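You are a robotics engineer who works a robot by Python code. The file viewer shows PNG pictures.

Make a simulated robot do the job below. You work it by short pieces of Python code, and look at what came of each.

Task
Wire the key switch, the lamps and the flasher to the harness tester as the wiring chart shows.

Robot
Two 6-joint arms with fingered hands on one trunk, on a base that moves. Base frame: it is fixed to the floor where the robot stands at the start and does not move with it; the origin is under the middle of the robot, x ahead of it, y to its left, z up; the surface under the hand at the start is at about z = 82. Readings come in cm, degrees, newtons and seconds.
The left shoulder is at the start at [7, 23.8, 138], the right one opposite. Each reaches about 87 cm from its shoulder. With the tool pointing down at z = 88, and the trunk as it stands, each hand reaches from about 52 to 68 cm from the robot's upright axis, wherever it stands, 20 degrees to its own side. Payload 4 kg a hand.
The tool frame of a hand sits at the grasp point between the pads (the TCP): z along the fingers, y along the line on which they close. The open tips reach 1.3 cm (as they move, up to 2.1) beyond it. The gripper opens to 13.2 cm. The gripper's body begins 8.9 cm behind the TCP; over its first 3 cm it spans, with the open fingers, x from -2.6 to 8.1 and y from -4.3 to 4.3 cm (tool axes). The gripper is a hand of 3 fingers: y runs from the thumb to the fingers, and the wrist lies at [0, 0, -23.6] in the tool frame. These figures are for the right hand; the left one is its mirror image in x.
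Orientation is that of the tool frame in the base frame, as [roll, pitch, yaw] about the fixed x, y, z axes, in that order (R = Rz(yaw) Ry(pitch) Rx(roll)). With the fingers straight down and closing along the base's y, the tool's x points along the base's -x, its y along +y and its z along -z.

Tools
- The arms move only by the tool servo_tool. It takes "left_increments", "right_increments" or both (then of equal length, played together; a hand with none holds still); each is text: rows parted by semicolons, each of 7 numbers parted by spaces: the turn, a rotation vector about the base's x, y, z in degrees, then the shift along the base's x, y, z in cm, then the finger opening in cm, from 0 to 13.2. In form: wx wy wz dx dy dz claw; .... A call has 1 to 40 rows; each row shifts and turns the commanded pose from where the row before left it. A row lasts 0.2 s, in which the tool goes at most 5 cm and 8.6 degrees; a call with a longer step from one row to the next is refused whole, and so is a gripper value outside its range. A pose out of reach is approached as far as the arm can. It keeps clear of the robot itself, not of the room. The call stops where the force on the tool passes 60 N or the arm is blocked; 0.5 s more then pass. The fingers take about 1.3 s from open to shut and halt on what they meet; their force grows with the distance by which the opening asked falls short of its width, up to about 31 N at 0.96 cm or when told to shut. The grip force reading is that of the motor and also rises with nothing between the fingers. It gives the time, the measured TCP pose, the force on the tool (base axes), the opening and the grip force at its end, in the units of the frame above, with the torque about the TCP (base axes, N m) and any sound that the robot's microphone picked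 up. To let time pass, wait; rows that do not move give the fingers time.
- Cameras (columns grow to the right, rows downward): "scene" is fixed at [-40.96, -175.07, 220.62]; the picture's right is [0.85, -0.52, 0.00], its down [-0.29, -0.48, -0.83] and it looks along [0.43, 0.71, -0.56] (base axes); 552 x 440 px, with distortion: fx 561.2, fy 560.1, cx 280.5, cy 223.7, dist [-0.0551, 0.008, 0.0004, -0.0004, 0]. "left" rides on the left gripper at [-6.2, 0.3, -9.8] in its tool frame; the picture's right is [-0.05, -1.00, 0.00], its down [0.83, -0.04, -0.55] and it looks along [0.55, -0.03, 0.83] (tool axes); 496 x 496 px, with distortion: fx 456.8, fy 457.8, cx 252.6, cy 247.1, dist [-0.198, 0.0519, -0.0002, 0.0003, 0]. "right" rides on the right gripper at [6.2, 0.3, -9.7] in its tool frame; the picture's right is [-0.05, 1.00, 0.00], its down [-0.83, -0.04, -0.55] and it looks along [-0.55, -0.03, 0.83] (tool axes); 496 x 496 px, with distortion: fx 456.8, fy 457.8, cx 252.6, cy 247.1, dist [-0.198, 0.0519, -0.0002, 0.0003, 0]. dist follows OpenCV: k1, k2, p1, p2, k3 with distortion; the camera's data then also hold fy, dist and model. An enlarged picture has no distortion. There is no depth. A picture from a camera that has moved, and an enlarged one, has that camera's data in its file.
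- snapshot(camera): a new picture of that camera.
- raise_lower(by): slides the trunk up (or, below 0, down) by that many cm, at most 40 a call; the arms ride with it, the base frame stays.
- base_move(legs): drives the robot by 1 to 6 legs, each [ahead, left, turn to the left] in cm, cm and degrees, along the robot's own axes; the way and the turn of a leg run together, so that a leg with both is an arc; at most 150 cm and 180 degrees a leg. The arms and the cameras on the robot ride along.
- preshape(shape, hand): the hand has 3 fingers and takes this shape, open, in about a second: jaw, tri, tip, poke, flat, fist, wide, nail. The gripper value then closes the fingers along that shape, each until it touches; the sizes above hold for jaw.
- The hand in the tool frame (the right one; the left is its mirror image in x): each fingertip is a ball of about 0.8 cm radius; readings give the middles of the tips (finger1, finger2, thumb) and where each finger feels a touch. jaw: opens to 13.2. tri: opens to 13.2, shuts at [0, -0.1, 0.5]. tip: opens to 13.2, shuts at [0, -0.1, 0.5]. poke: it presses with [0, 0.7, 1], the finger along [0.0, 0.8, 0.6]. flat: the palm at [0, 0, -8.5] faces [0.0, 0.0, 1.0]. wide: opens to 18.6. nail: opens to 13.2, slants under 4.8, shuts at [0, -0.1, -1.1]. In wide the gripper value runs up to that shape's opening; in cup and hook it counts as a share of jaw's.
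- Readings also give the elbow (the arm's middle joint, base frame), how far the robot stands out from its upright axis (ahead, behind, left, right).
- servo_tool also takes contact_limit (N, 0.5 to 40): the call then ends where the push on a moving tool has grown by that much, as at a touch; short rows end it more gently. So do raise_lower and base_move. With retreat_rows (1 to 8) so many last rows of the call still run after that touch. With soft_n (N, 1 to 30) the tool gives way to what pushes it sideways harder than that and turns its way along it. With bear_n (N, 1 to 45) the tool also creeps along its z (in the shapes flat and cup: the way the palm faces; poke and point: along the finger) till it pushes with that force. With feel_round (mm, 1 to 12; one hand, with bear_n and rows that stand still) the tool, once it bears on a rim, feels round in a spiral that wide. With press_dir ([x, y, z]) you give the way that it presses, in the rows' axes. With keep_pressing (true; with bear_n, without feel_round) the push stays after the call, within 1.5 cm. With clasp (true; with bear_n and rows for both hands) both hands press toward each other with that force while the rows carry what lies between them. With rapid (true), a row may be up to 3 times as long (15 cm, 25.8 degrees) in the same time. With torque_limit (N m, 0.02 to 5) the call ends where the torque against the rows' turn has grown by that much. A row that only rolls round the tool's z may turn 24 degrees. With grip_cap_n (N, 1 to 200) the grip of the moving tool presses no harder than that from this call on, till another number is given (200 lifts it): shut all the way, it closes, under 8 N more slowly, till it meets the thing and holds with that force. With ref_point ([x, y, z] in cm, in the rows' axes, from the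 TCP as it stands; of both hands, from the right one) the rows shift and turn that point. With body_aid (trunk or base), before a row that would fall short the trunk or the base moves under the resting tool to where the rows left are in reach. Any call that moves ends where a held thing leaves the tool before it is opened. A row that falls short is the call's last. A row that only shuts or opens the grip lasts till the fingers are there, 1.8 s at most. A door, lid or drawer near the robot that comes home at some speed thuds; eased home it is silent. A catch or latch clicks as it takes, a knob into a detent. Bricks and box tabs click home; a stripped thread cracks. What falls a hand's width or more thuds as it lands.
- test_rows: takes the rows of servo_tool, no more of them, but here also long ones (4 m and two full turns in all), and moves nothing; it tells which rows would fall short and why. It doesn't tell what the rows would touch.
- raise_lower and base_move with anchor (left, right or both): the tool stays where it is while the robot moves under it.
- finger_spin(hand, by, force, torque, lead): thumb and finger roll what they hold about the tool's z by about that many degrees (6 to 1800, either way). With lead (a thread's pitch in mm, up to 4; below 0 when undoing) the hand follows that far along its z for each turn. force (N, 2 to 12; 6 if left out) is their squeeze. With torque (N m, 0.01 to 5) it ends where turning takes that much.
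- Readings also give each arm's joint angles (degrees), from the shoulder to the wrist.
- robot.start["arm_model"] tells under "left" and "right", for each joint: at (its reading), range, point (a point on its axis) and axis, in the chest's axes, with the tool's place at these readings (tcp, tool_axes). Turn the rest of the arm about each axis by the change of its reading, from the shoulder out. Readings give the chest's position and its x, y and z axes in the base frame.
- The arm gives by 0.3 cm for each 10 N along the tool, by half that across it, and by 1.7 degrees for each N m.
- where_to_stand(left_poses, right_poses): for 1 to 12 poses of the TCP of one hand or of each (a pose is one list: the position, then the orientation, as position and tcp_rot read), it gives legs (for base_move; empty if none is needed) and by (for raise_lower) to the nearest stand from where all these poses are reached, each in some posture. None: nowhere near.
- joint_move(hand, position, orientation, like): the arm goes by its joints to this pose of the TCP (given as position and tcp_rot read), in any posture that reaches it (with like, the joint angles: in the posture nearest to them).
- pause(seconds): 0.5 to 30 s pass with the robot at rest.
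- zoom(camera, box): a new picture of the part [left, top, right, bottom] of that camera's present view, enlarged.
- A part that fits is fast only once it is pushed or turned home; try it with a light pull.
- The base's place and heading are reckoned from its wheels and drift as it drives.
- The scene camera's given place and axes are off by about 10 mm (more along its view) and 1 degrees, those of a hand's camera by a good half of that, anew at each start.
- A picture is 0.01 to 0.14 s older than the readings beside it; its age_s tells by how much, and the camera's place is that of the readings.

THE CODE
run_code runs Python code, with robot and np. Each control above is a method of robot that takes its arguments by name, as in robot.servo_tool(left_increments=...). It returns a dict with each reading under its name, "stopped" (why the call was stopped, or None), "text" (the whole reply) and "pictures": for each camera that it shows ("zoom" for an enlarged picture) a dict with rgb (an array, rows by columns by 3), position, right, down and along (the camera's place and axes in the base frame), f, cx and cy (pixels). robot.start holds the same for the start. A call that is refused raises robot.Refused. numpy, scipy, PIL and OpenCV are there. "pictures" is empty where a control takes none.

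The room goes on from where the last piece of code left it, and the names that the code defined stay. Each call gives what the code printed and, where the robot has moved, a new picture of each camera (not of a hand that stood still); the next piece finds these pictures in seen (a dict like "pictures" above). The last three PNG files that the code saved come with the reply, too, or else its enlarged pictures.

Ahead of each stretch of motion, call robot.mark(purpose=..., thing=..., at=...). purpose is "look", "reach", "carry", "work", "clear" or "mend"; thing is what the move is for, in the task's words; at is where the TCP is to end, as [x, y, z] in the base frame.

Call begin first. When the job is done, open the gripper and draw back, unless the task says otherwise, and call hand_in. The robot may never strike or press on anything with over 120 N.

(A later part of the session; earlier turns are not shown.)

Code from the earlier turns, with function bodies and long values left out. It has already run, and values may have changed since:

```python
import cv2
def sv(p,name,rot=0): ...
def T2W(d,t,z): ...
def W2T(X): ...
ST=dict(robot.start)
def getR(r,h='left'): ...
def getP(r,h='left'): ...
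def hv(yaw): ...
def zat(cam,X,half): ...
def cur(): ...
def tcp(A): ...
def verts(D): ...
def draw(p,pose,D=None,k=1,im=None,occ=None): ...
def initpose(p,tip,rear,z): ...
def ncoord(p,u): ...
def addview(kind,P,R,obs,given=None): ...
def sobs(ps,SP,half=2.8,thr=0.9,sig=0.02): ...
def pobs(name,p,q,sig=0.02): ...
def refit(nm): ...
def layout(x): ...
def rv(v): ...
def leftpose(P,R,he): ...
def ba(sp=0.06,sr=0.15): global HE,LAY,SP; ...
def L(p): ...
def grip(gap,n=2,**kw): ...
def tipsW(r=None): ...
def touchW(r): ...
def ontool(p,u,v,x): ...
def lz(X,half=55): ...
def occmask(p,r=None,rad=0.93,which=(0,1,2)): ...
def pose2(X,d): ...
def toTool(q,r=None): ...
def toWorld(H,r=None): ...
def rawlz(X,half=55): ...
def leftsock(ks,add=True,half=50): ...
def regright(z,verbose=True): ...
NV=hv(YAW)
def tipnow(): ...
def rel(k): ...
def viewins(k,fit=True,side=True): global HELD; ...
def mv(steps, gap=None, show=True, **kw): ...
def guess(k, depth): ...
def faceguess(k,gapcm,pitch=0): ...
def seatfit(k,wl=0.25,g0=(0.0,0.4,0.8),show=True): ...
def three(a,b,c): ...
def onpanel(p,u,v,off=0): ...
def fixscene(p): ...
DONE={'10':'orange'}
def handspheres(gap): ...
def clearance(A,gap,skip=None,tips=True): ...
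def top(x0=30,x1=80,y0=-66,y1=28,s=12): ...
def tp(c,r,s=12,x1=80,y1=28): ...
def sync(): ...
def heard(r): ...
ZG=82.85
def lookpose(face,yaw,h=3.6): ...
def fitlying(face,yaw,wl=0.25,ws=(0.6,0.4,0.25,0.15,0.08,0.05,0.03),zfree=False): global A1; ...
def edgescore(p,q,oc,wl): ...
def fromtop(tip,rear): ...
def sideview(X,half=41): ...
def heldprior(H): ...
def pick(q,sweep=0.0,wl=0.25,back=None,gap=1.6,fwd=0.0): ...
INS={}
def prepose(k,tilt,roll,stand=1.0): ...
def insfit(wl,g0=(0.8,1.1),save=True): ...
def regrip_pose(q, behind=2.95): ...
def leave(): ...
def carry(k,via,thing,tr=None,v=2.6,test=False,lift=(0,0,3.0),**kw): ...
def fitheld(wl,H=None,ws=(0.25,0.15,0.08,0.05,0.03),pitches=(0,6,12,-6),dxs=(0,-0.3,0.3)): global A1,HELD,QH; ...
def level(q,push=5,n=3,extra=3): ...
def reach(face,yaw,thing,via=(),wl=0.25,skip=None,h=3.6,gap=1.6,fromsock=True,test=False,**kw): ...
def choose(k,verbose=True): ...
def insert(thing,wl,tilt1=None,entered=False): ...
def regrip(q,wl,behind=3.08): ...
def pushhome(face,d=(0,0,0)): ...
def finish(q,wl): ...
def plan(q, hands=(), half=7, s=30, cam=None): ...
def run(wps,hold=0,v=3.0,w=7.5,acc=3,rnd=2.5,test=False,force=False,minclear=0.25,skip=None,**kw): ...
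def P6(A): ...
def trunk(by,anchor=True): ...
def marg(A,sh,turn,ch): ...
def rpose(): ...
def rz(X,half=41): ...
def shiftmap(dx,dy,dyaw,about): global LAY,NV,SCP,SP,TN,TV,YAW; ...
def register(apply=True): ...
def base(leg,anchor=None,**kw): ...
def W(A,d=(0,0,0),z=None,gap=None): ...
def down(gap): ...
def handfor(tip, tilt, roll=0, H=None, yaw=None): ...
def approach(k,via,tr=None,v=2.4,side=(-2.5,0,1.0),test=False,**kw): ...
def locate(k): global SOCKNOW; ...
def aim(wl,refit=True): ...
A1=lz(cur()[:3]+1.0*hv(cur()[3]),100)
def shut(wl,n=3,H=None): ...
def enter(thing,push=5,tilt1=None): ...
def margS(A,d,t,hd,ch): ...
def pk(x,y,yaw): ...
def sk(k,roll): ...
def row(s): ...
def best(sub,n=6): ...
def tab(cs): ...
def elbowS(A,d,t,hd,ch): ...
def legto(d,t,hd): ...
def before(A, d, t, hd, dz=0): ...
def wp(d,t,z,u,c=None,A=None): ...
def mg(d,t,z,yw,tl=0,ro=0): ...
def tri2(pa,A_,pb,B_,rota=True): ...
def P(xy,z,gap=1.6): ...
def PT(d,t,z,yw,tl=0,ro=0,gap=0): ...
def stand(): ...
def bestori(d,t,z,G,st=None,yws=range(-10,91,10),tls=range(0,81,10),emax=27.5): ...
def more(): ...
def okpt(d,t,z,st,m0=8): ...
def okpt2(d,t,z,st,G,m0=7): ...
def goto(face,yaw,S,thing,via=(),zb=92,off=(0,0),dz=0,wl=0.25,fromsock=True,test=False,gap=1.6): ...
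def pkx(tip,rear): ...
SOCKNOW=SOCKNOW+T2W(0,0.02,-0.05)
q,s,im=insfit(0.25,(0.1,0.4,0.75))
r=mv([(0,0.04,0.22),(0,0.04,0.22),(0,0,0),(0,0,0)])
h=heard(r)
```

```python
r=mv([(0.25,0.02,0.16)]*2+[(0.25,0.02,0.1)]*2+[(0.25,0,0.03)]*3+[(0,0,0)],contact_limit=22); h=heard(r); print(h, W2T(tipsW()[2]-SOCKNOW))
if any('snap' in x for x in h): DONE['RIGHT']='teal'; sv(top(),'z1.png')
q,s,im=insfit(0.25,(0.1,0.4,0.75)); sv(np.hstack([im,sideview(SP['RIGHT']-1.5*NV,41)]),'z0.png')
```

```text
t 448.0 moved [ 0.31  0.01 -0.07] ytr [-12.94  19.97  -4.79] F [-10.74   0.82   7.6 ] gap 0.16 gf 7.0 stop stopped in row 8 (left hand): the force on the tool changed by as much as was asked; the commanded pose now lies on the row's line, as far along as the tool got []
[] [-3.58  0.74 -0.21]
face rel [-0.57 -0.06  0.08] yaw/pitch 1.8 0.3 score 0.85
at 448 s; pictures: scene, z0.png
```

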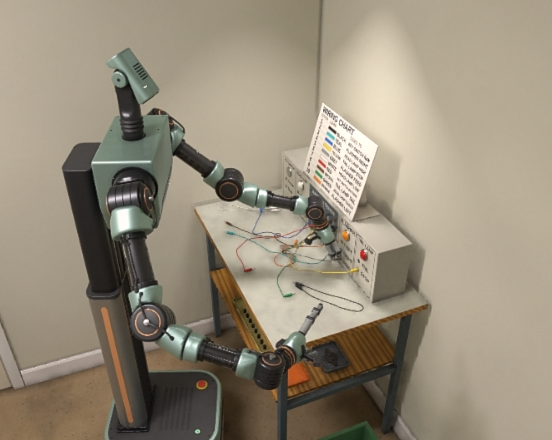

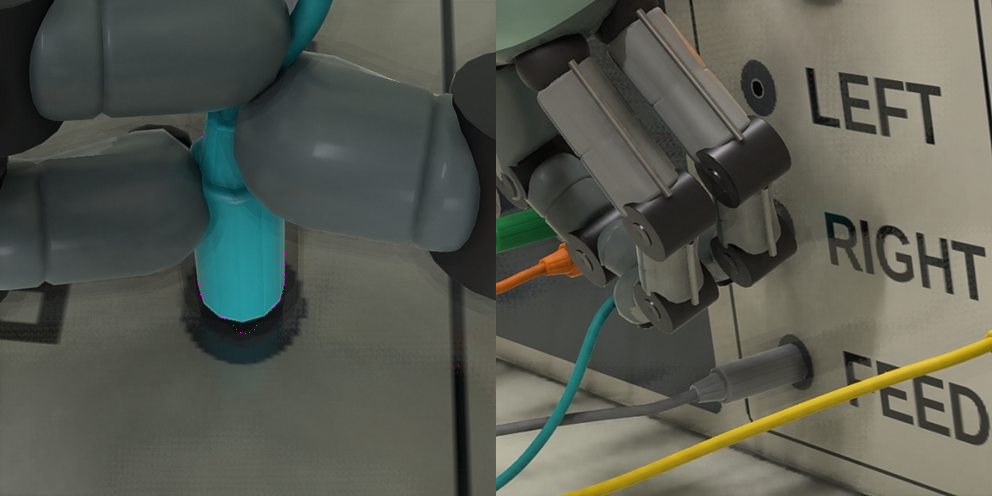

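```python
print(W2T(ST['left_force']),W2T(np.array(ST['left_torque'])),ST['left_touch'])
def pushfb(n=8,fmax=30):
    for i in range(n):
        F=W2T(np.array(ST['left_mean force']) if i else np.array(ST['left_force']))
        dz=np.clip(0.07*F[2],-0.3,0.55); dt=np.clip(0.04*F[1],-0.15,0.15); dd=0.0 if abs(F[2])>5 else 0.35
        if -F[0]>fmax: print('force high'); return False
        r=mv([(dd,dt,dz+0.3*dd),(0,0,0),(0,0,0)],show=False); h=heard(r)
        print(i,'F',W2T(np.array(r['left_mean force'])),'thumb',W2T(tipsW()[2]-SOCKNOW),'gap',r['left_finger_gap'],h)
        if any('snap' in x for x in h): DONE[INS['k']]=INS['colour']; return True
        if W2T(tipsW()[2]-SOCKNOW)[0]>-2.75: print('deep'); return False
    return False
ok=pushfb(6); print(ok)
q,s,im=insfit(0.25,(0.1,0.4,0.75)); sv(np.hstack([im,sideview(SP['RIGHT']-1.5*NV,41)]),'z0.png')
if ok: sv(top(),'z1.png')
```

```text
[-10.74   0.82   7.6 ] [-0.02 -0.08 -0.03] [None, [1.09, 0.39, -1.01], [0.26, -0.3, -0.84]]
0 F [-10.23  -0.16   2.34] thumb [-3.6   0.6   0.03] gap 0.01 []
1 F [-14.94   0.37   0.06] thumb [-3.6   0.61  0.04] gap 0.01 []
2 F [-19.83   0.93   0.07] thumb [-3.54  0.6   0.03] gap 0.02 []
3 F [-21.39   1.05   0.2 ] thumb [-3.23  0.77  0.06] gap 0.03 ['heard: snap']
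True
face rel [-0.12 -0.13  0.07] yaw/pitch 0.5 1.7 score 0.78
at 451 s; pictures: scene, left, z0.png, z1.png
```

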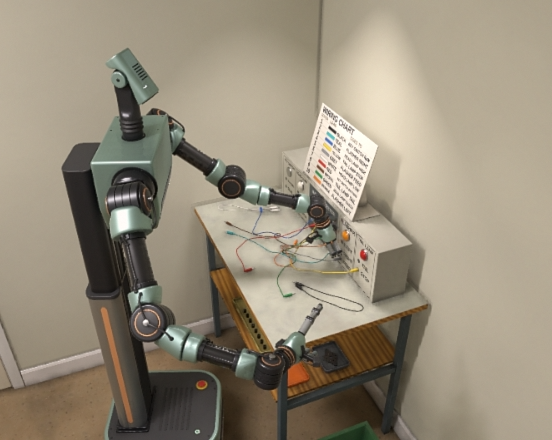

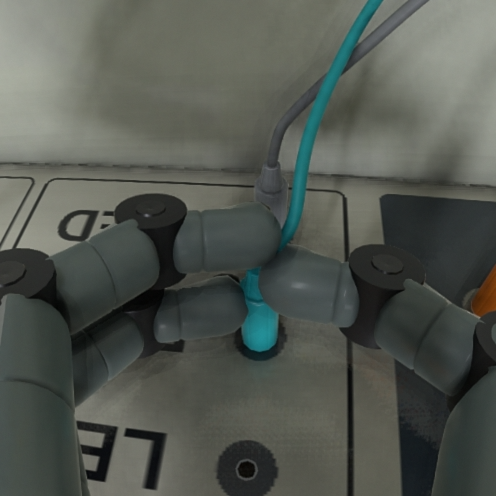

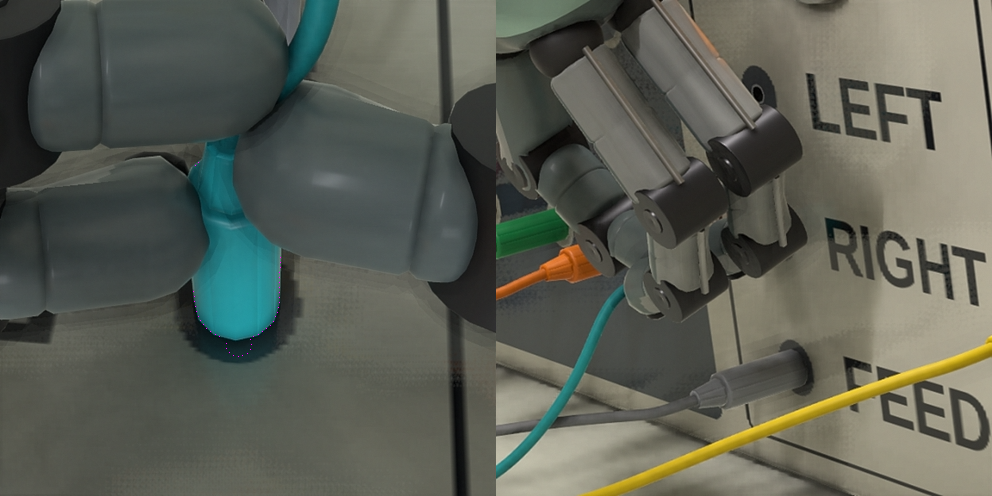

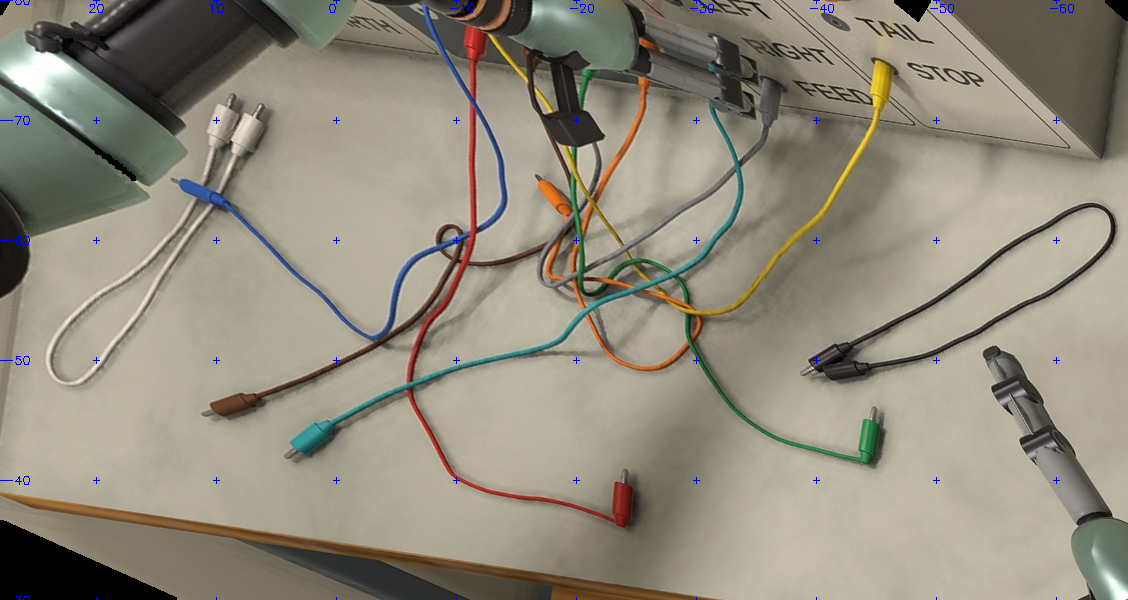

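```python
def pushhome(face,d=(0,0,0)):
    d=np.array(d,float)
    if np.linalg.norm(d)>0.12: mv([d,(0,0,0)],show=False)
    r=mv([(0,0,0)],gap=0,grip_cap_n=7,show=False); F=np.zeros(3)
    for i,dd in enumerate((max(face,0.6)+0.25,0.55,0.45,0.35,0.35,0.3)):
        dz=np.clip(0.07*F[2],-0.3,0.55)+(0.12 if i==0 else np.clip(0.1+0.05*F[2],0,0.3))*dd; dt=np.clip(0.04*F[1],-0.15,0.15); n=int(np.ceil(dd/0.28))
        r=mv([(dd/n,dt/n,dz/n)]*n+[(0,0,0)]*2,show=False); h=heard(r); F=W2T(np.array(r['left_mean force'])); th=W2T(tipsW()[2]-SOCKNOW)
        print(' push',i,'F',F,'thumb',th,'gap',r['left_finger_gap'],h)
        if any('snap' in x for x in h): return True
        if -F[0]>27 or th[0]>-2.7 or r['stopped']: break
    return False
def finish(q,wl):
    q2,s,d=regrip(q,wl); g=-W2T(q2[:3]-SOCKNOW)[0]
    if s<0.55 or np.abs(d).max()>0.7 or abs(q2[4])>9 or g>1.25: print('LOOK'); return False
    need=d[0]<-0.15 or d[0]>0.45 or abs(d[1])>0.25 or d[2]>0.2 or d[2]<-0.25
    ok=pushhome(g+(0 if need else d[0]),d if need else (0,0,0))
    if ok: DONE[INS['k']]=INS.get('colour')
    else: sv(lz(SOCKNOW-1.5*NV,100)['rgb'],'z1.png')
    return ok
face,yaw=fromtop((537,176),(570,215)); print(face,yaw,W2T(face))
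for h in (0,1,2,3,3.6,5,6,8):
    LP=lookpose(face,yaw,h); print(h,{k:round(float(v),2) for k,v in clearance(LP[:6],1.6).items()},{k:round(float(v),2) for k,v in clearance(W(LP,T2W(-1.5,1,0))[:6],1.6).items()})
X0=np.array([63,-20,85.]); a=rz(X0,50); b=zat('scene',X0,18); sv(np.rot90(a['rgb'],-1),'z0.png'); sv(b['rgb'],'z1.png')
```

```text
[ 64.45 -17.5   82.54] 40.23635830927382 [66.33 -7.8  82.54]
0 {'panel': 4.68, 'lamp': 14.35, 'plug': 1.38} {'panel': 6.18, 'lamp': 14.42, 'plug': 2.78}
1 {'panel': 4.68, 'lamp': 14.52, 'plug': 0.88} {'panel': 6.18, 'lamp': 14.61, 'plug': 2.45}
2 {'panel': 4.68, 'lamp': 14.39, 'plug': 0.74} {'panel': 6.18, 'lamp': 14.53, 'plug': 2.37}
3 {'panel': 4.68, 'lamp': 14.2, 'plug': 1.06} {'panel': 6.18, 'lamp': 14.35, 'plug': 2.56}
3.6 {'panel': 4.68, 'lamp': 14.11, 'plug': 1.32} {'panel': 6.18, 'lamp': 14.26, 'plug': 2.79}
5 {'panel': 4.68, 'lamp': 13.99, 'plug': 1.98} {'panel': 6.18, 'lamp': 14.14, 'plug': 3.48}
6 {'panel': 4.68, 'lamp': 13.97, 'plug': 1.87} {'panel': 6.18, 'lamp': 14.12, 'plug': 3.31}
8 {'panel': 4.68, 'lamp': 13.98, 'plug': 0.88} {'panel': 6.18, 'lamp': 14.13, 'plug': 2.45}
at 451 s; pictures: z0.png, z1.png
```

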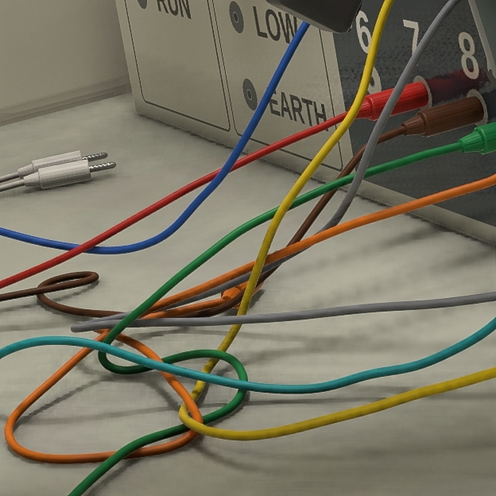

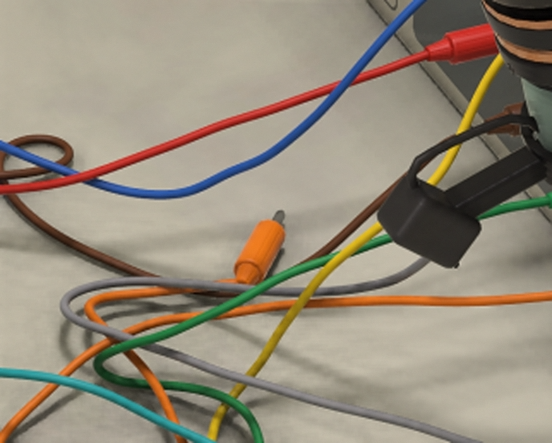

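```python
C={}
C['red']=tri2(a,[(360,110),(300,137),(250,160),(200,183),(150,208),(100,238),(50,264),(0,285)],b,[(430,55),(380,73),(320,93),(260,112),(200,131),(140,155),(80,178)])
C['blue']=tri2(a,[(305,25),(275,75),(245,135),(215,185),(185,222),(150,245),(100,250),(50,243),(0,232)],b,[(420,2),(380,40),(345,85),(310,125),(270,157),(220,177),(170,194),(120,190),(60,172)])
C['brown']=tri2(a,[(408,128),(370,147),(340,180),(305,228),(270,268),(240,292),(200,308),(150,314),(90,312),(45,300)],b,[(390,192),(350,228),(310,256),(270,280),(220,288),(160,277),(100,260),(50,232)])
C['green']=tri2(a,[(465,143),(400,162),(330,185),(270,215),(220,245),(170,285),(125,325),(103,355)],b,[(545,200),(485,213),(380,240),(320,262),(260,290),(190,325),(130,345)])
C['yellow']=tri2(a,[(385,0),(368,70),(345,125),(300,180),(268,235),(248,295),(225,350),(200,392)],b,[(500,60),(470,115),(445,175),(380,228),(335,260),(295,310),(262,360),(232,395)])
C['grey']=tri2(a,[(450,5),(405,65),(370,140),(348,200),(320,240),(270,268),(200,298),(130,320),(75,327)],b,[(420,262),(380,284),(320,291),(240,286),(160,283),(100,284),(68,300)])
C['orange10']=tri2(a,[(495,180),(400,210),(300,245),(230,272),(150,308),(100,340),(40,385)],b,[(545,297),(440,300),(340,303),(240,312),(160,325),(100,350),(40,395)])
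f0=face; h0=hv(yaw); l0=hv(yaw+90); g0=f0-1.75*h0
for k,v in C.items():
    print(k,[(round(float((p[:3]-g0)@h0),1),round(float((p[:3]-g0)@l0),1),round(float(p[2]-82),1)) for p in v if p[3]<0.15])
```

```text
red [(5.4, -4.4, 6.4), (4.3, -3.0, 6.1), (3.0, -1.3, 5.7), (1.9, 0.5, 5.3), (0.9, 2.3, 4.8), (-0.3, 4.0, 4.2), (-1.4, 5.7, 3.6)]
blue [(-0.7, -4.3, 10.9), (-1.9, -3.5, 9.8), (-2.4, -2.5, 8.2), (-2.2, -1.1, 6.5), (-1.3, 0.9, 4.6), (-1.3, 2.6, 3.6), (-1.2, 4.4, 3.3), (-1.3, 6.5, 3.6)]
brown [(-0.6, -4.8, 4.9), (-1.4, -3.7, 3.7), (-2.0, -2.5, 2.7), (-2.6, -1.3, 1.8), (-2.7, 0.4, 1.2), (-2.3, 2.6, 0.9), (-2.1, 4.8, 0.9), (-1.1, 6.9, 0.9)]
green [(-1.5, -10.2, 6.4), (-2.7, -8.5, 6.3), (-4.9, -5.6, 6.1), (-6.1, -4.0, 5.6), (-7.4, -2.4, 5.1), (-8.4, -0.3, 3.9), (-8.2, 1.8, 2.4)]
yellow [(-4.2, -8.3, 11.1), (-6.0, -8.0, 10.0), (-6.2, -5.9, 7.5), (-6.2, -4.5, 5.9), (-6.9, -3.4, 4.2), (-7.5, -2.5, 2.4), (-7.8, -1.6, 0.9)]
grey [(-6.5, -7.4, 6.7), (-5.5, -5.8, 4.8), (-4.7, -3.6, 3.4), (-3.5, -0.5, 2.1), (-3.1, 2.4, 1.2), (-3.5, 4.3, 1.0), (-5.4, 4.8, 1.6)]
orange10 [(-6.1, -11.5, 6.0), (-6.4, -8.1, 5.3), (-6.5, -4.8, 4.4), (-6.8, -1.5, 3.5), (-7.2, 1.1, 2.7), (-8.2, 2.8, 2.0), (-10.4, 4.1, 1.4)]
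at 451 s; pictures: none, as the robot has not moved
```

```python
INS['colour']='orange'
def G(al,la,z,gap=1.6,yw=None): return np.r_[(g0+al*h0+la*l0)[:2],z,yaw if yw is None else yw,0,0,gap]
w=leave(); w+=[PT(62,-22,99,5,6,0,1.6),G(0,4.5,97.5),G(0.9,1.0,91.5),G(0.9,0,88.9)]
Q=run(w,skip='RIGHT',test=True)
robot.mark(purpose='reach',thing='orange lead, second plug',at=list(tcp(G(0,0,ZG)).round(1)))
run(w,skip='RIGHT',hold=1)
q=fitlying(face,yaw,0.25); sv(np.hstack([draw(A1,q,occ=occmask(A1)),sideview(SP['RIGHT']-2*NV)]),'z0.png'); sv(sideview(g0+[0,0,3],50),'z1.png')
```

```text
rows 18 margin (8.6, (10, array([  24.,   12.,   83.,    9., -106.,  -35.]))) {'panel': 0.9, 'lamp': 1.37, 'plug': 1.11} every row is in reach
t 454.8 19 rows err [ 0.06 -0.08  0.48 -0.14  0.6   0.  ] F [-0.2, 0.5, 0.0] gap 1.47 stop None [] []
lying [ 64.4  -17.39  82.54  40.35   0.  ] score 0.87 free fit [ 64.34 -17.45  82.7   40.43  -1.83] 0.9
at 457 s; pictures: scene, left, z0.png, z1.png
```

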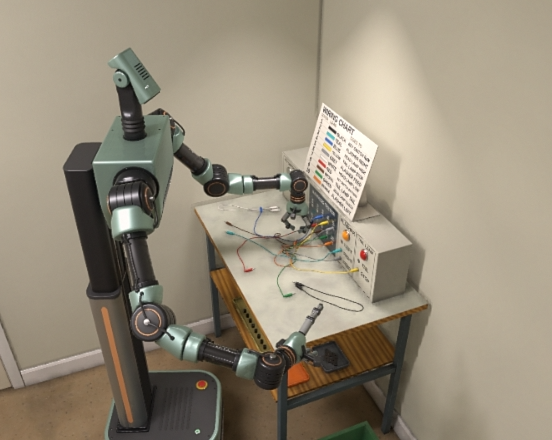

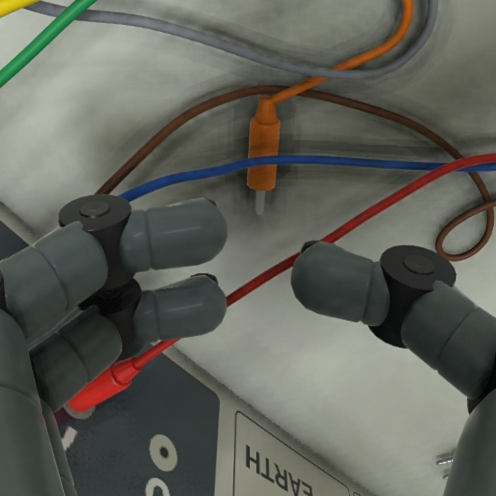

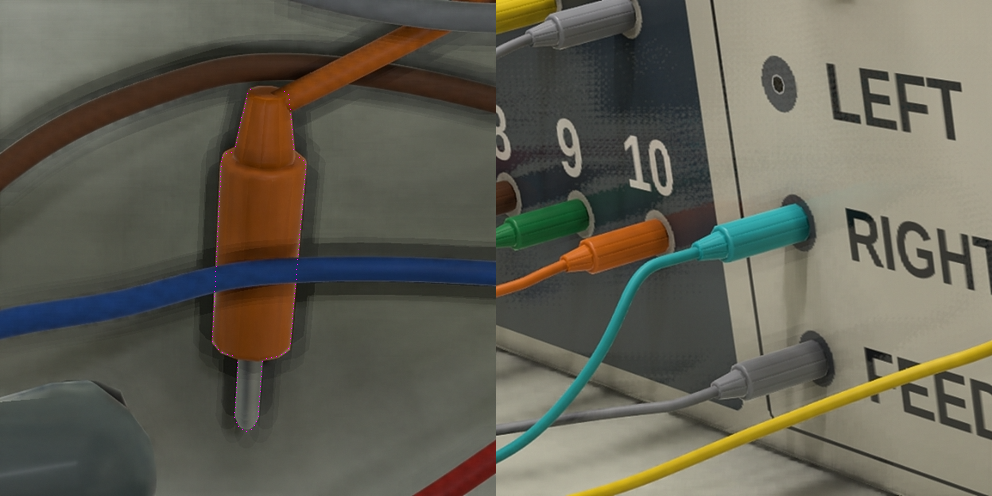

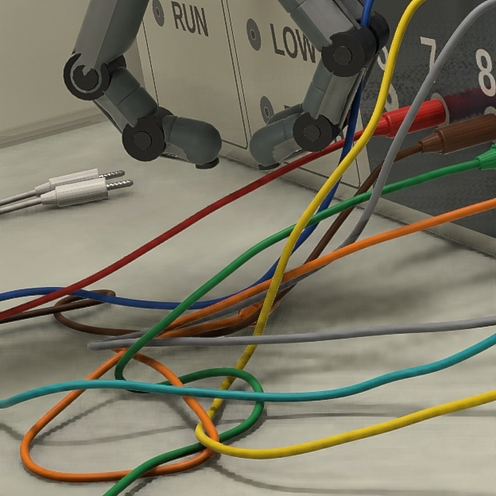

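```python
a=rz(g0+[0,0,3],50); pl=L(dict(robot.snapshot(camera='left')['pictures']['left'],P=getP(ST),R=getR(ST)))
def rel_(v): return [(round(float((p[:3]-g0)@h0),1),round(float((p[:3]-g0)@l0),1),round(float(p[2]-82),1),round(float(p[3]),2)) for p in v]
g0=q[:3]-1.75*hv(q[3]); yaw=q[3]; h0=hv(yaw); l0=hv(yaw+90)
print('blue',rel_(tri2(a,[(368,10),(360,100),(345,165),(310,230),(270,275),(240,296),(190,305),(130,302),(60,292),(0,297)],pl,[(125,195),(170,177),(220,166),(265,161),(330,160),(400,165),(450,167)])))
print('red',rel_(tri2(a,[(360,140),(300,170),(230,205),(160,243),(100,278),(50,300),(0,318)],pl,[(150,352),(232,298),(290,262),(340,230),(400,195),(450,167)])))
print('brown',rel_(tri2(a,[(410,152),(375,175),(330,235),(280,295),(240,322),(190,335),(120,332),(65,315)],pl,[(102,192),(140,150),(200,108),(265,90),(330,100),(400,122),(460,160)])))
print(rel_([np.r_[cur()[:3],0]])); sv(np.hstack([zat('scene',g0+[0,0,5],20)['rgb']]),'z0.png'); sv(sideview(g0+[1,-4,7],41),'z1.png')
```

```text
blue [(-0.1, -4.0, 5.3, 0.0), (-0.0, -3.0, 4.0, 0.0), (0.1, -1.5, 2.7, 0.0), (0.3, 0.0, 1.6, 0.0), (0.4, 2.4, 1.1, 0.04), (0.3, 5.0, 1.3, 0.02), (0.0, 6.7, 1.8, 0.01)]
red [(5.6, -3.7, 5.9, 0.04), (3.6, -0.9, 5.1, 0.03), (2.5, 0.9, 4.6, 0.02), (1.5, 2.4, 4.1, 0.02), (0.5, 4.4, 3.4, 0.01), (-0.3, 6.3, 2.7, 0.01)]
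brown [(0.1, -4.8, 4.8, 0.01), (-0.8, -3.9, 3.8, 0.01), (-1.7, -2.2, 2.3, 0.03), (-2.0, -0.1, 1.0, 0.02), (-1.7, 2.2, 0.5, 0.04), (-1.1, 4.9, 0.5, 0.03), (0.1, 7.6, 0.8, 0.01)]
[(0.9, -0.2, 7.4, 0.0)]
at 457 s; pictures: z0.png, z1.png
```

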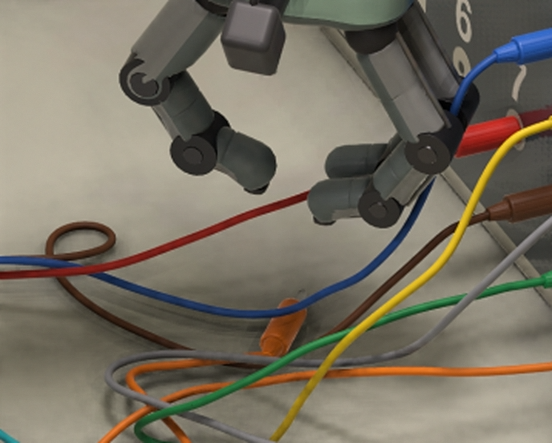

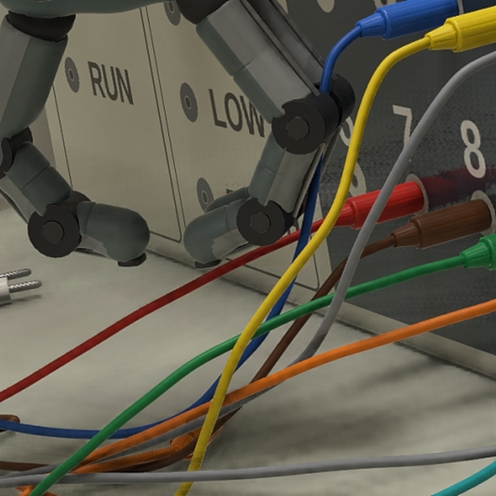

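```python
w=[G(1.3,4.2,89.9),G(2.7,3.6,89.6),G(2.6,0.0,89.0),G(0.2,0,87.8)]
Q=run(w,v=1.3,acc=2,rnd=1.0,test=True)
run(w,v=1.3,acc=2,rnd=1.0,hold=1)
sv(np.hstack([cv2.resize(zat('scene',g0+[0,0,4],20)['rgb'],(618,496)),sideview(g0+[1,-2,4],45)]),'z0.png')
```

```text
rows 12 margin (23.5, (3, array([ 23.,  18.,  68.,  17., -92., -27.]))) {'panel': 3.0, 'lamp': 10.78, 'plug': 1.23} every row is in reach
t 459.7 13 rows err [ 0.1   0.08 -0.02  0.14  0.4  -0.2 ] F [-0.5, 0.4, 1.0] gap 1.47 stop None [] []
at 460 s; pictures: scene, left, z0.png
```

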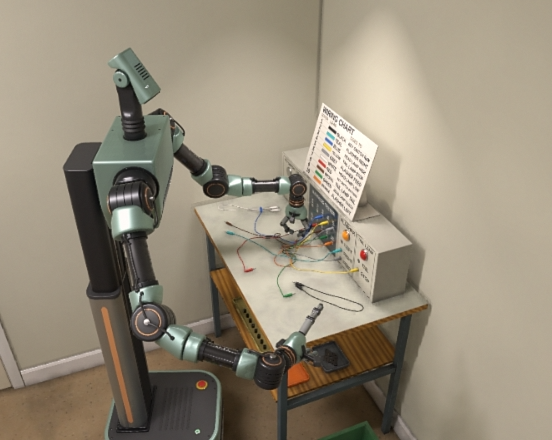

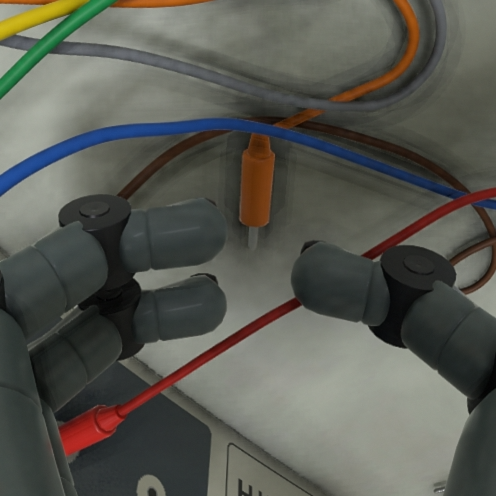

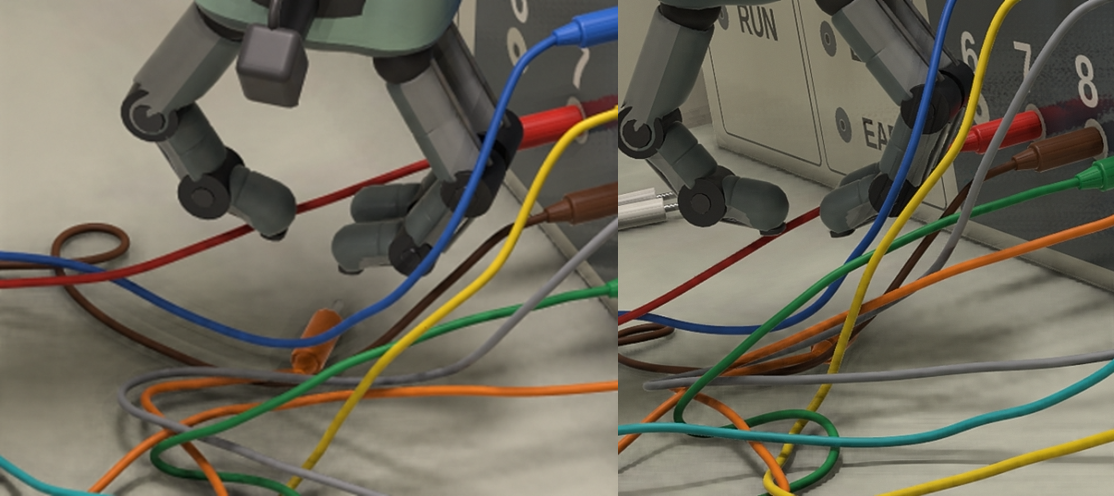

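```python
q=fitlying(q[:3],q[3],0.25); g0=q[:3]-1.7*hv(q[3]); yaw=q[3]; h0=hv(yaw); l0=hv(yaw+90)
run([G(0.15,0,86.2),G(0.5,0,84.6),G(0.4,0,83.6),G(0,0,82.98)],v=0.9,acc=2,rnd=0.4,minclear=0.1)
okd=down(1.6); print(okd)
if okd: print(shut(0.25))
else: sv(lz(q[:3],100)['rgb'],'z0.png')
```

```text
lying [ 64.49 -17.39  82.54  40.29   0.  ] score 0.95 free fit [ 64.42 -17.46  82.7   40.37  -1.97] 0.95
t 461.5 8 rows err [-0.   -0.06  0.18  0.4  -0.3   0.2 ] F [1.3, 1.0, 2.2] gap 1.55 stop None [] []
down: tips z [83.09 83.05 83.18] touch None F [2.3, 0.5, 4.7]
False
at 463 s; pictures: scene, left, z0.png
```

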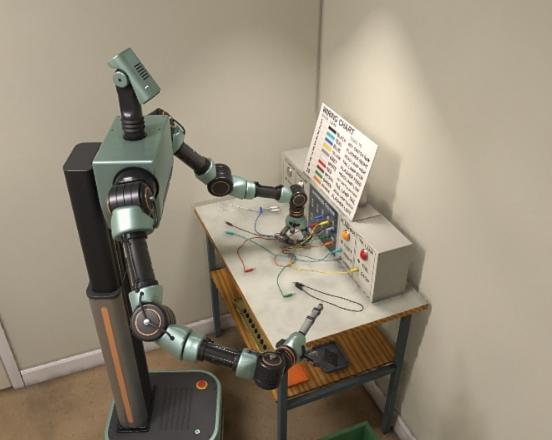

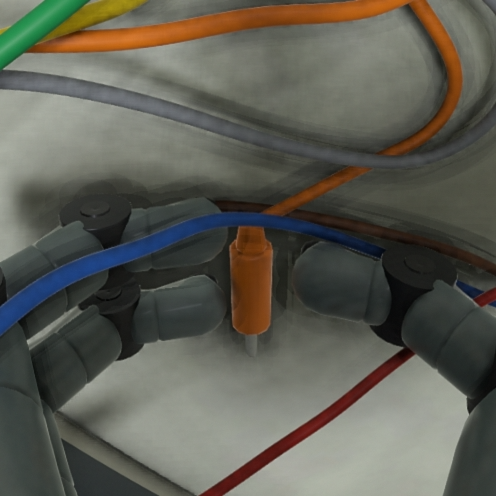

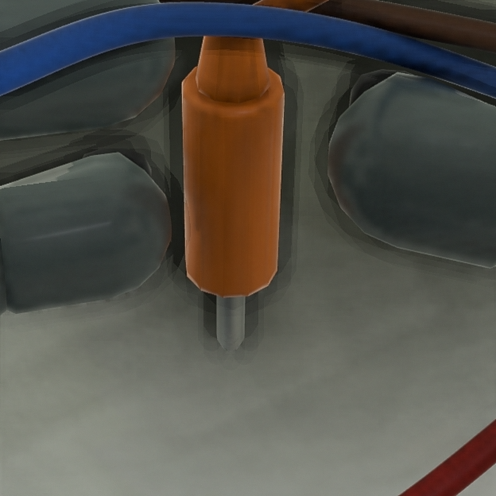

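```python
print(ST['left_force'],ST['left_torque'],rel_([np.r_[cur()[:3],0]]))
robot.mark(purpose='mend',thing='orange lead, second plug',at=list(tcp(G(0,0,ZG)).round(1)))
run([G(0.2,0.1,83.8),G(1.1,0.25,83.6),G(1.1,0.25,82.92),G(0.1,0.1,82.88)],v=0.6,acc=2,rnd=0.3,minclear=0.1)
okd=down(1.6); print(okd,ST['left_torque'])
if okd: print(shut(0.25))
else: sv(np.hstack([lz(q[:3],150)['rgb'],sideview(g0+[1,-2,3],41)]),'z0.png')
```

```text
[2.3, 0.5, 4.7] [-0.12, -0.02, 0.04] [(-0.1, -0.1, 1.1, 0.0)]
t 465.3 8 rows err [ 0.28  0.15  0.02  0.1   0.3  -0.2 ] F [2.7, 1.1, 5.1] gap 1.62 stop None [] []
down: tips z [82.98 82.99 83.1 ] touch None F [2.3, 1.6, 3.8]
True [-0.17, 0.04, 0.15]
shut: gap 0.51 gf 5.2 [[-1.12, 1.12, -1.07], [1.25, 0.93, -1.14], [-0.03, -1.24, -1.21]]
held [ 1.65 -0.3  -0.8 ] yaw/pitch in hand [ 9.31 -0.45] scores [(0.87, 0), (0.87, -1), (0.65, -2), (0.37, 0)]
False
at 467 s; pictures: scene, left, z0.png
```

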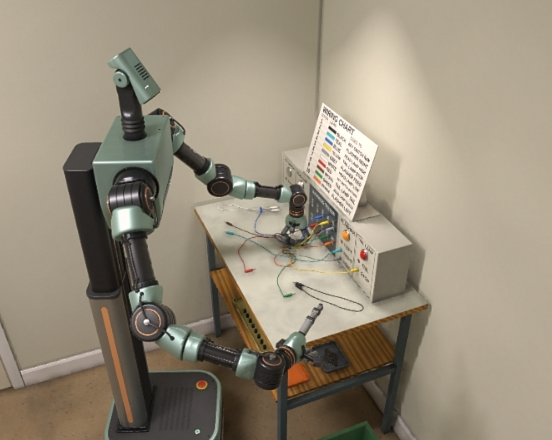

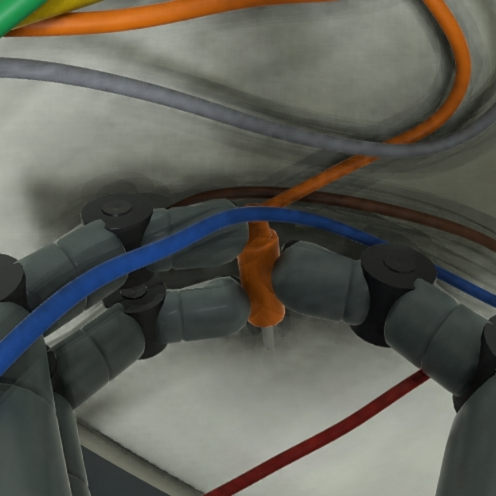

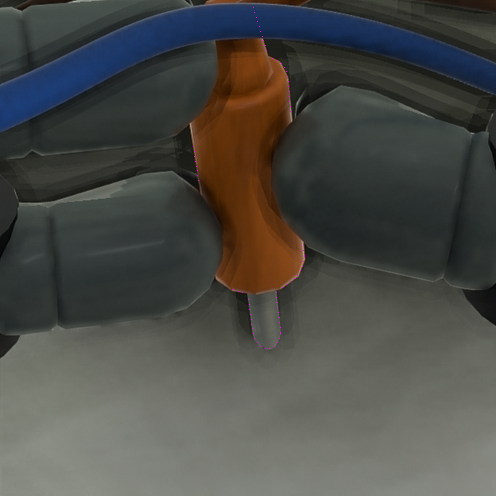

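```python
run([G(0.1,0.1,83.1),G(1.0,0.1,84.8),G(1.4,0.5,87.5),G(0.5,4.4,89.2),G(-2.5,4.8,89.2)],v=1.5,acc=2,rnd=1.0,minclear=0.1,hold=1)
a=rz(g0+[0,0,4],55); b=zat('scene',g0+[0,0,5],20); sv(np.rot90(a['rgb'],-1),'z0.png'); sv(b['rgb'],'z1.png')
```

```text
t 469.4 12 rows err [-0.42 -0.04 -0.23 -0.19  0.4   0.2 ] F [0.2, -0.4, 0.1] gap 1.48 stop None [] []
at 469 s; pictures: scene, left, z0.png, z1.png
```

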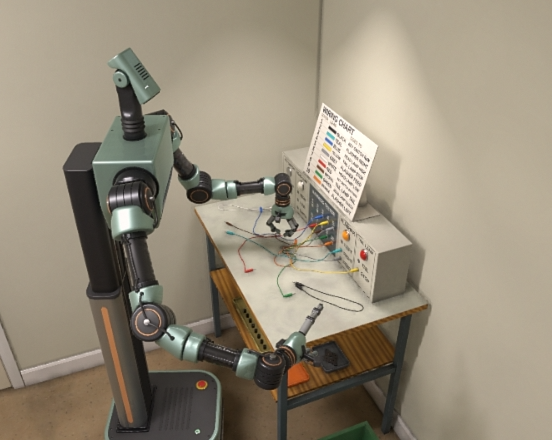

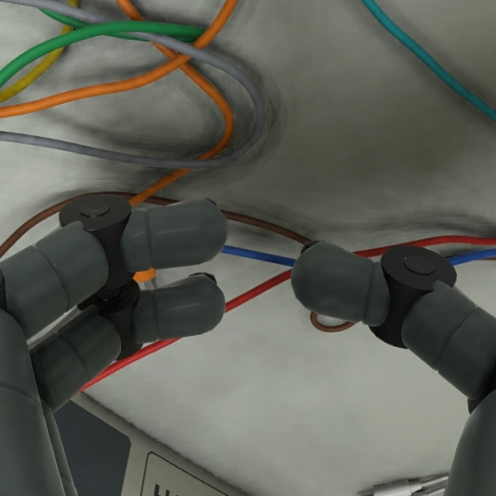

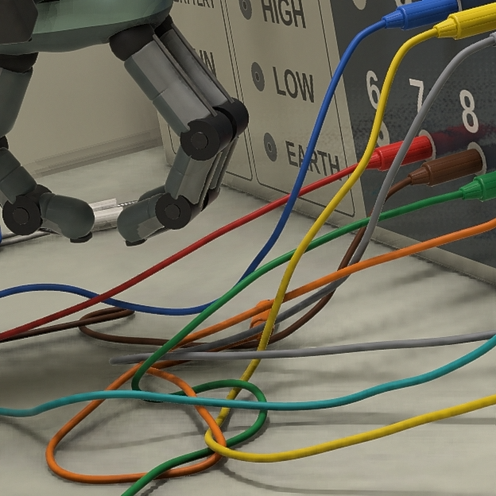

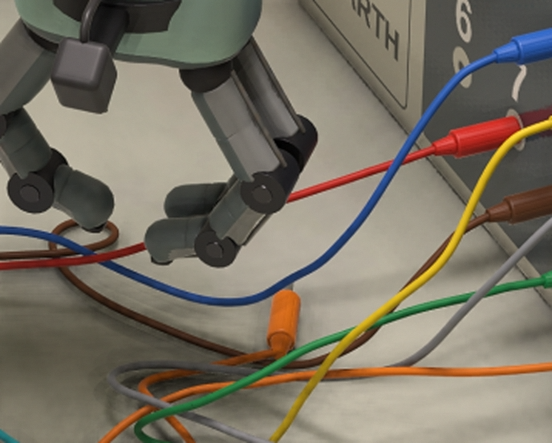

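```python
print('blue',rel_(tri2(a,[(380,20),(350,45),(330,90),(310,150),(285,215),(255,268),(225,300),(190,312),(130,304),(80,291),(30,288)],b,[(495,55),(460,78),(425,120),(395,168),(360,222),(320,264),(280,288),(240,302),(190,297),(130,275),(60,245)])))
print('yellow',rel_(tri2(a,[(435,28),(405,48),(388,90),(372,148),(340,185),(300,245),(275,305),(255,350),(228,402)],b,[(530,130),(495,160),(470,205),(440,260),(400,295),(350,340),(310,385),(275,438)])))
print('grey',rel_(tri2(a,[(490,38),(445,70),(410,130),(380,200),(360,245),(330,290),(270,322),(200,342),(130,357)],b,[(548,220),(510,255),(475,295),(440,340),(400,366),(320,372),(220,366),(140,364)])))
print('brown',rel_(tri2(a,[(412,178),(385,195),(355,240),(330,295),(295,332),(250,345),(170,345),(100,336)],b,[(485,216),(450,243),(410,285),(375,325),(335,357),(290,364),(230,352),(160,330),(100,302)])))
print('plug',rel_(tri2(a,[(268,300),(258,325)],b,[(286,290),(283,352)])))
print(rel_([np.r_[cur()[:3],0]]))
```

```text
blue [(1.7, -7.4, 13.4, 0.2), (0.6, -6.4, 12.9, 0.01), (-0.3, -5.4, 11.5, 0.03), (-1.3, -4.6, 9.8, 0.03), (-1.9, -3.5, 7.6, 0.02), (-1.9, -2.1, 5.4, 0.02), (-1.4, -0.4, 3.6, 0.01), (-1.1, 1.2, 2.4, 0.02), (-0.9, 3.2, 2.0, 0.05), (-0.9, 5.6, 2.5, 0.01), (-1.2, 8.2, 3.5, 0.02)]
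yellow [(-2.0, -9.7, 13.1, 0.03), (-2.5, -8.6, 11.9, 0.02), (-3.5, -8.0, 10.4, 0.0), (-5.4, -7.5, 9.1, 0.03), (-6.3, -6.3, 8.0, 0.0), (-7.0, -4.7, 6.1, 0.03), (-7.0, -3.2, 3.8, 0.01), (-8.4, -2.4, 2.1, 0.01)]
grey [(-6.4, -11.5, 12.5, 0.02), (-6.7, -10.3, 10.9, 0.02), (-7.0, -9.2, 9.1, 0.01), (-7.7, -8.2, 7.4, 0.02), (-6.7, -6.5, 5.2, 0.03), (-4.9, -3.0, 2.8, 0.0), (-4.2, 1.0, 1.7, 0.01), (-4.6, 4.0, 1.4, 0.01)]
brown [(1.8, -7.3, 6.3, 0.02), (0.2, -6.4, 5.9, 0.02), (-1.1, -5.3, 4.6, 0.02), (-1.3, -4.1, 2.7, 0.0), (-2.1, -2.8, 1.5, 0.01), (-2.2, -1.1, 0.9, 0.04), (-1.9, 1.3, 0.7, 0.0), (-1.6, 4.2, 0.8, 0.03), (-0.9, 6.7, 1.0, 0.04)]
plug [(1.9, 0.3, 1.1, 0.0), (-3.0, -1.0, 1.9, 0.0)]
[(-2.8, 5.0, 7.0, 0.0)]
at 469 s; pictures: none, as the robot has not moved
```

```python
w=[G(-3.7,2.5,88.3),G(-3.5,0.0,87.4),G(1.0,0.2,87.2)]
Q=run(w,v=1.3,acc=2,rnd=1.0,test=True)
run(w,v=1.3,acc=2,rnd=1.0,hold=1)
q=fitlying(g0+1.7*h0+0.3*l0,yaw+10,0.25)
sv(np.hstack([draw(A1,q,occ=occmask(A1)),cv2.resize(zat('scene',g0+[0,0,4],20)['rgb'],(618,496))]),'z0.png')
```

```text
rows 10 margin (21.6, (0, array([ 17.,  16.,  75.,  15., -93., -24.]))) {'panel': 3.81, 'lamp': 12.42, 'plug': 1.58} every row is in reach
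t 472.7 11 rows err [-0.47 -0.27 -0.26 -0.19  0.3   0.2 ] F [-0.5, -0.3, -0.2] gap 1.48 stop None [] []
lying [ 64.4  -16.67  82.54  52.33   0.  ] score 0.94 free fit [ 64.29 -16.78  82.79  52.2   -0.34] 0.97
at 474 s; pictures: scene, left, z0.png
```

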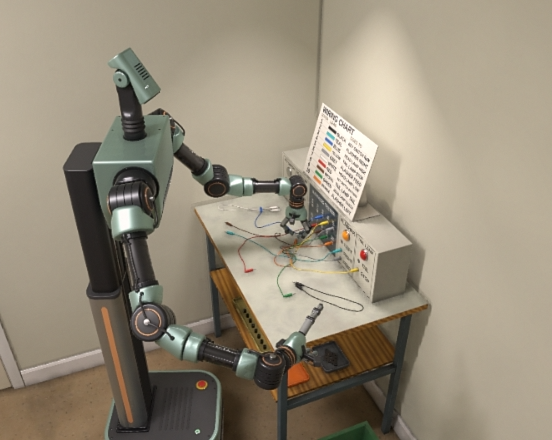

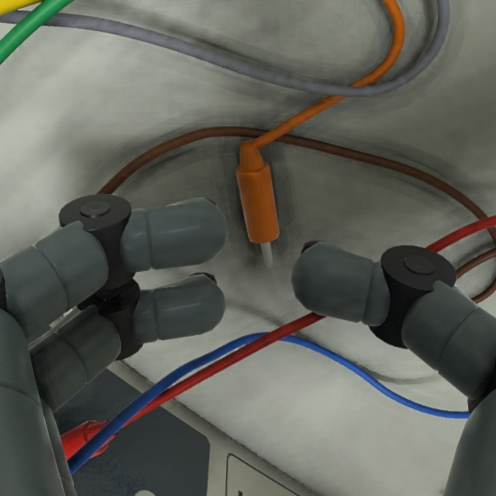

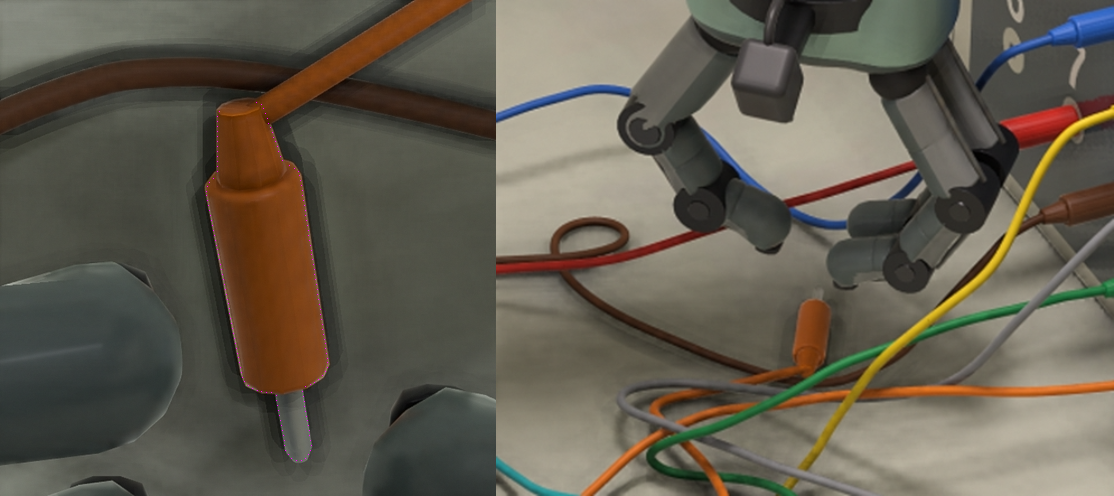

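```python
g0=q[:3]-1.68*hv(q[3]); yaw=q[3]; h0=hv(yaw); l0=hv(yaw+90)
w=[G(0.2,0.3,85.6,yw=yaw-4),G(0.45,0.1,84.0),G(0.45,0.05,83.0),G(0,0.0,82.92)]
Q=run(w,v=0.9,acc=2,rnd=0.4,test=True)
run(w,v=0.9,acc=2,rnd=0.4,minclear=0.1)
okd=down(1.6); print(okd)
if okd: print(shut(0.25))
else: sv(lz(q[:3],100)['rgb'],'z0.png')
```

```text
rows 7 margin (31.4, (0, array([ 30.,  14.,  53.,  12., -84., -28.]))) {'panel': 3.62, 'lamp': 12.97, 'plug': 1.02} every row is in reach
t 475.6 7 rows err [ 0.19 -0.01 -0.04  0.07 -0.3   0.  ] F [-0.2, 0.5, 1.1] gap 1.49 stop None [] []
down: tips z [82.83 82.89 82.9 ] touch [[-1.08, 1.63, -0.28], [1.21, 1.62, -0.32], [0.03, -1.72, -0.29]] F [0.3, 0.8, 2.9]
True
shut: gap 0.77 gf 5.7 [[-1.2, 1.16, -1.12], [1.17, 1.13, -1.05], [0.01, -1.16, -1.27]]
held [ 1.53 -0.13 -1.07] yaw/pitch in hand [ 4.35 -0.18] scores [(0.91, 0), (0.91, 0), (0.91, 0), (0.9, -1)]
True
at 478 s; pictures: scene, left, z0.png
```

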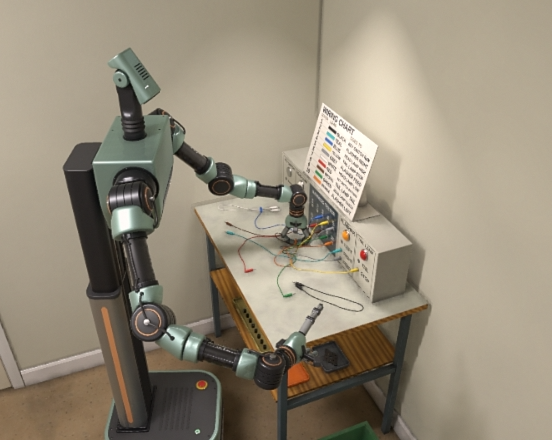

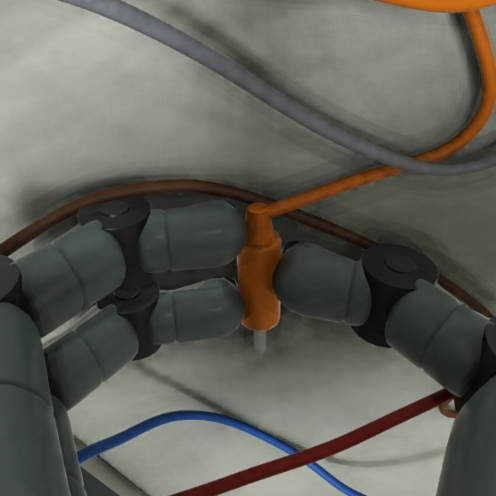

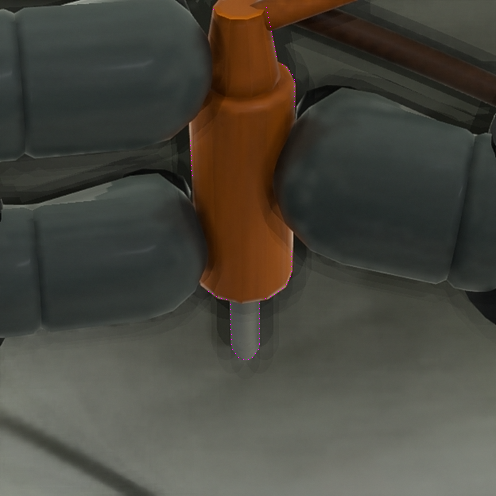

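```python
sv(top(46,72,-38,-12,34),'z0.png'); X0=np.array([56,-23,84.]); sv(sideview(X0,45),'z1.png'); sv(cv2.resize(zat('scene',X0,16)['rgb'],None,fx=1.5,fy=1.5,interpolation=cv2.INTER_CUBIC),'z2.png')
```

```text
at 478 s; pictures: z0.png, z1.png, z2.png
```

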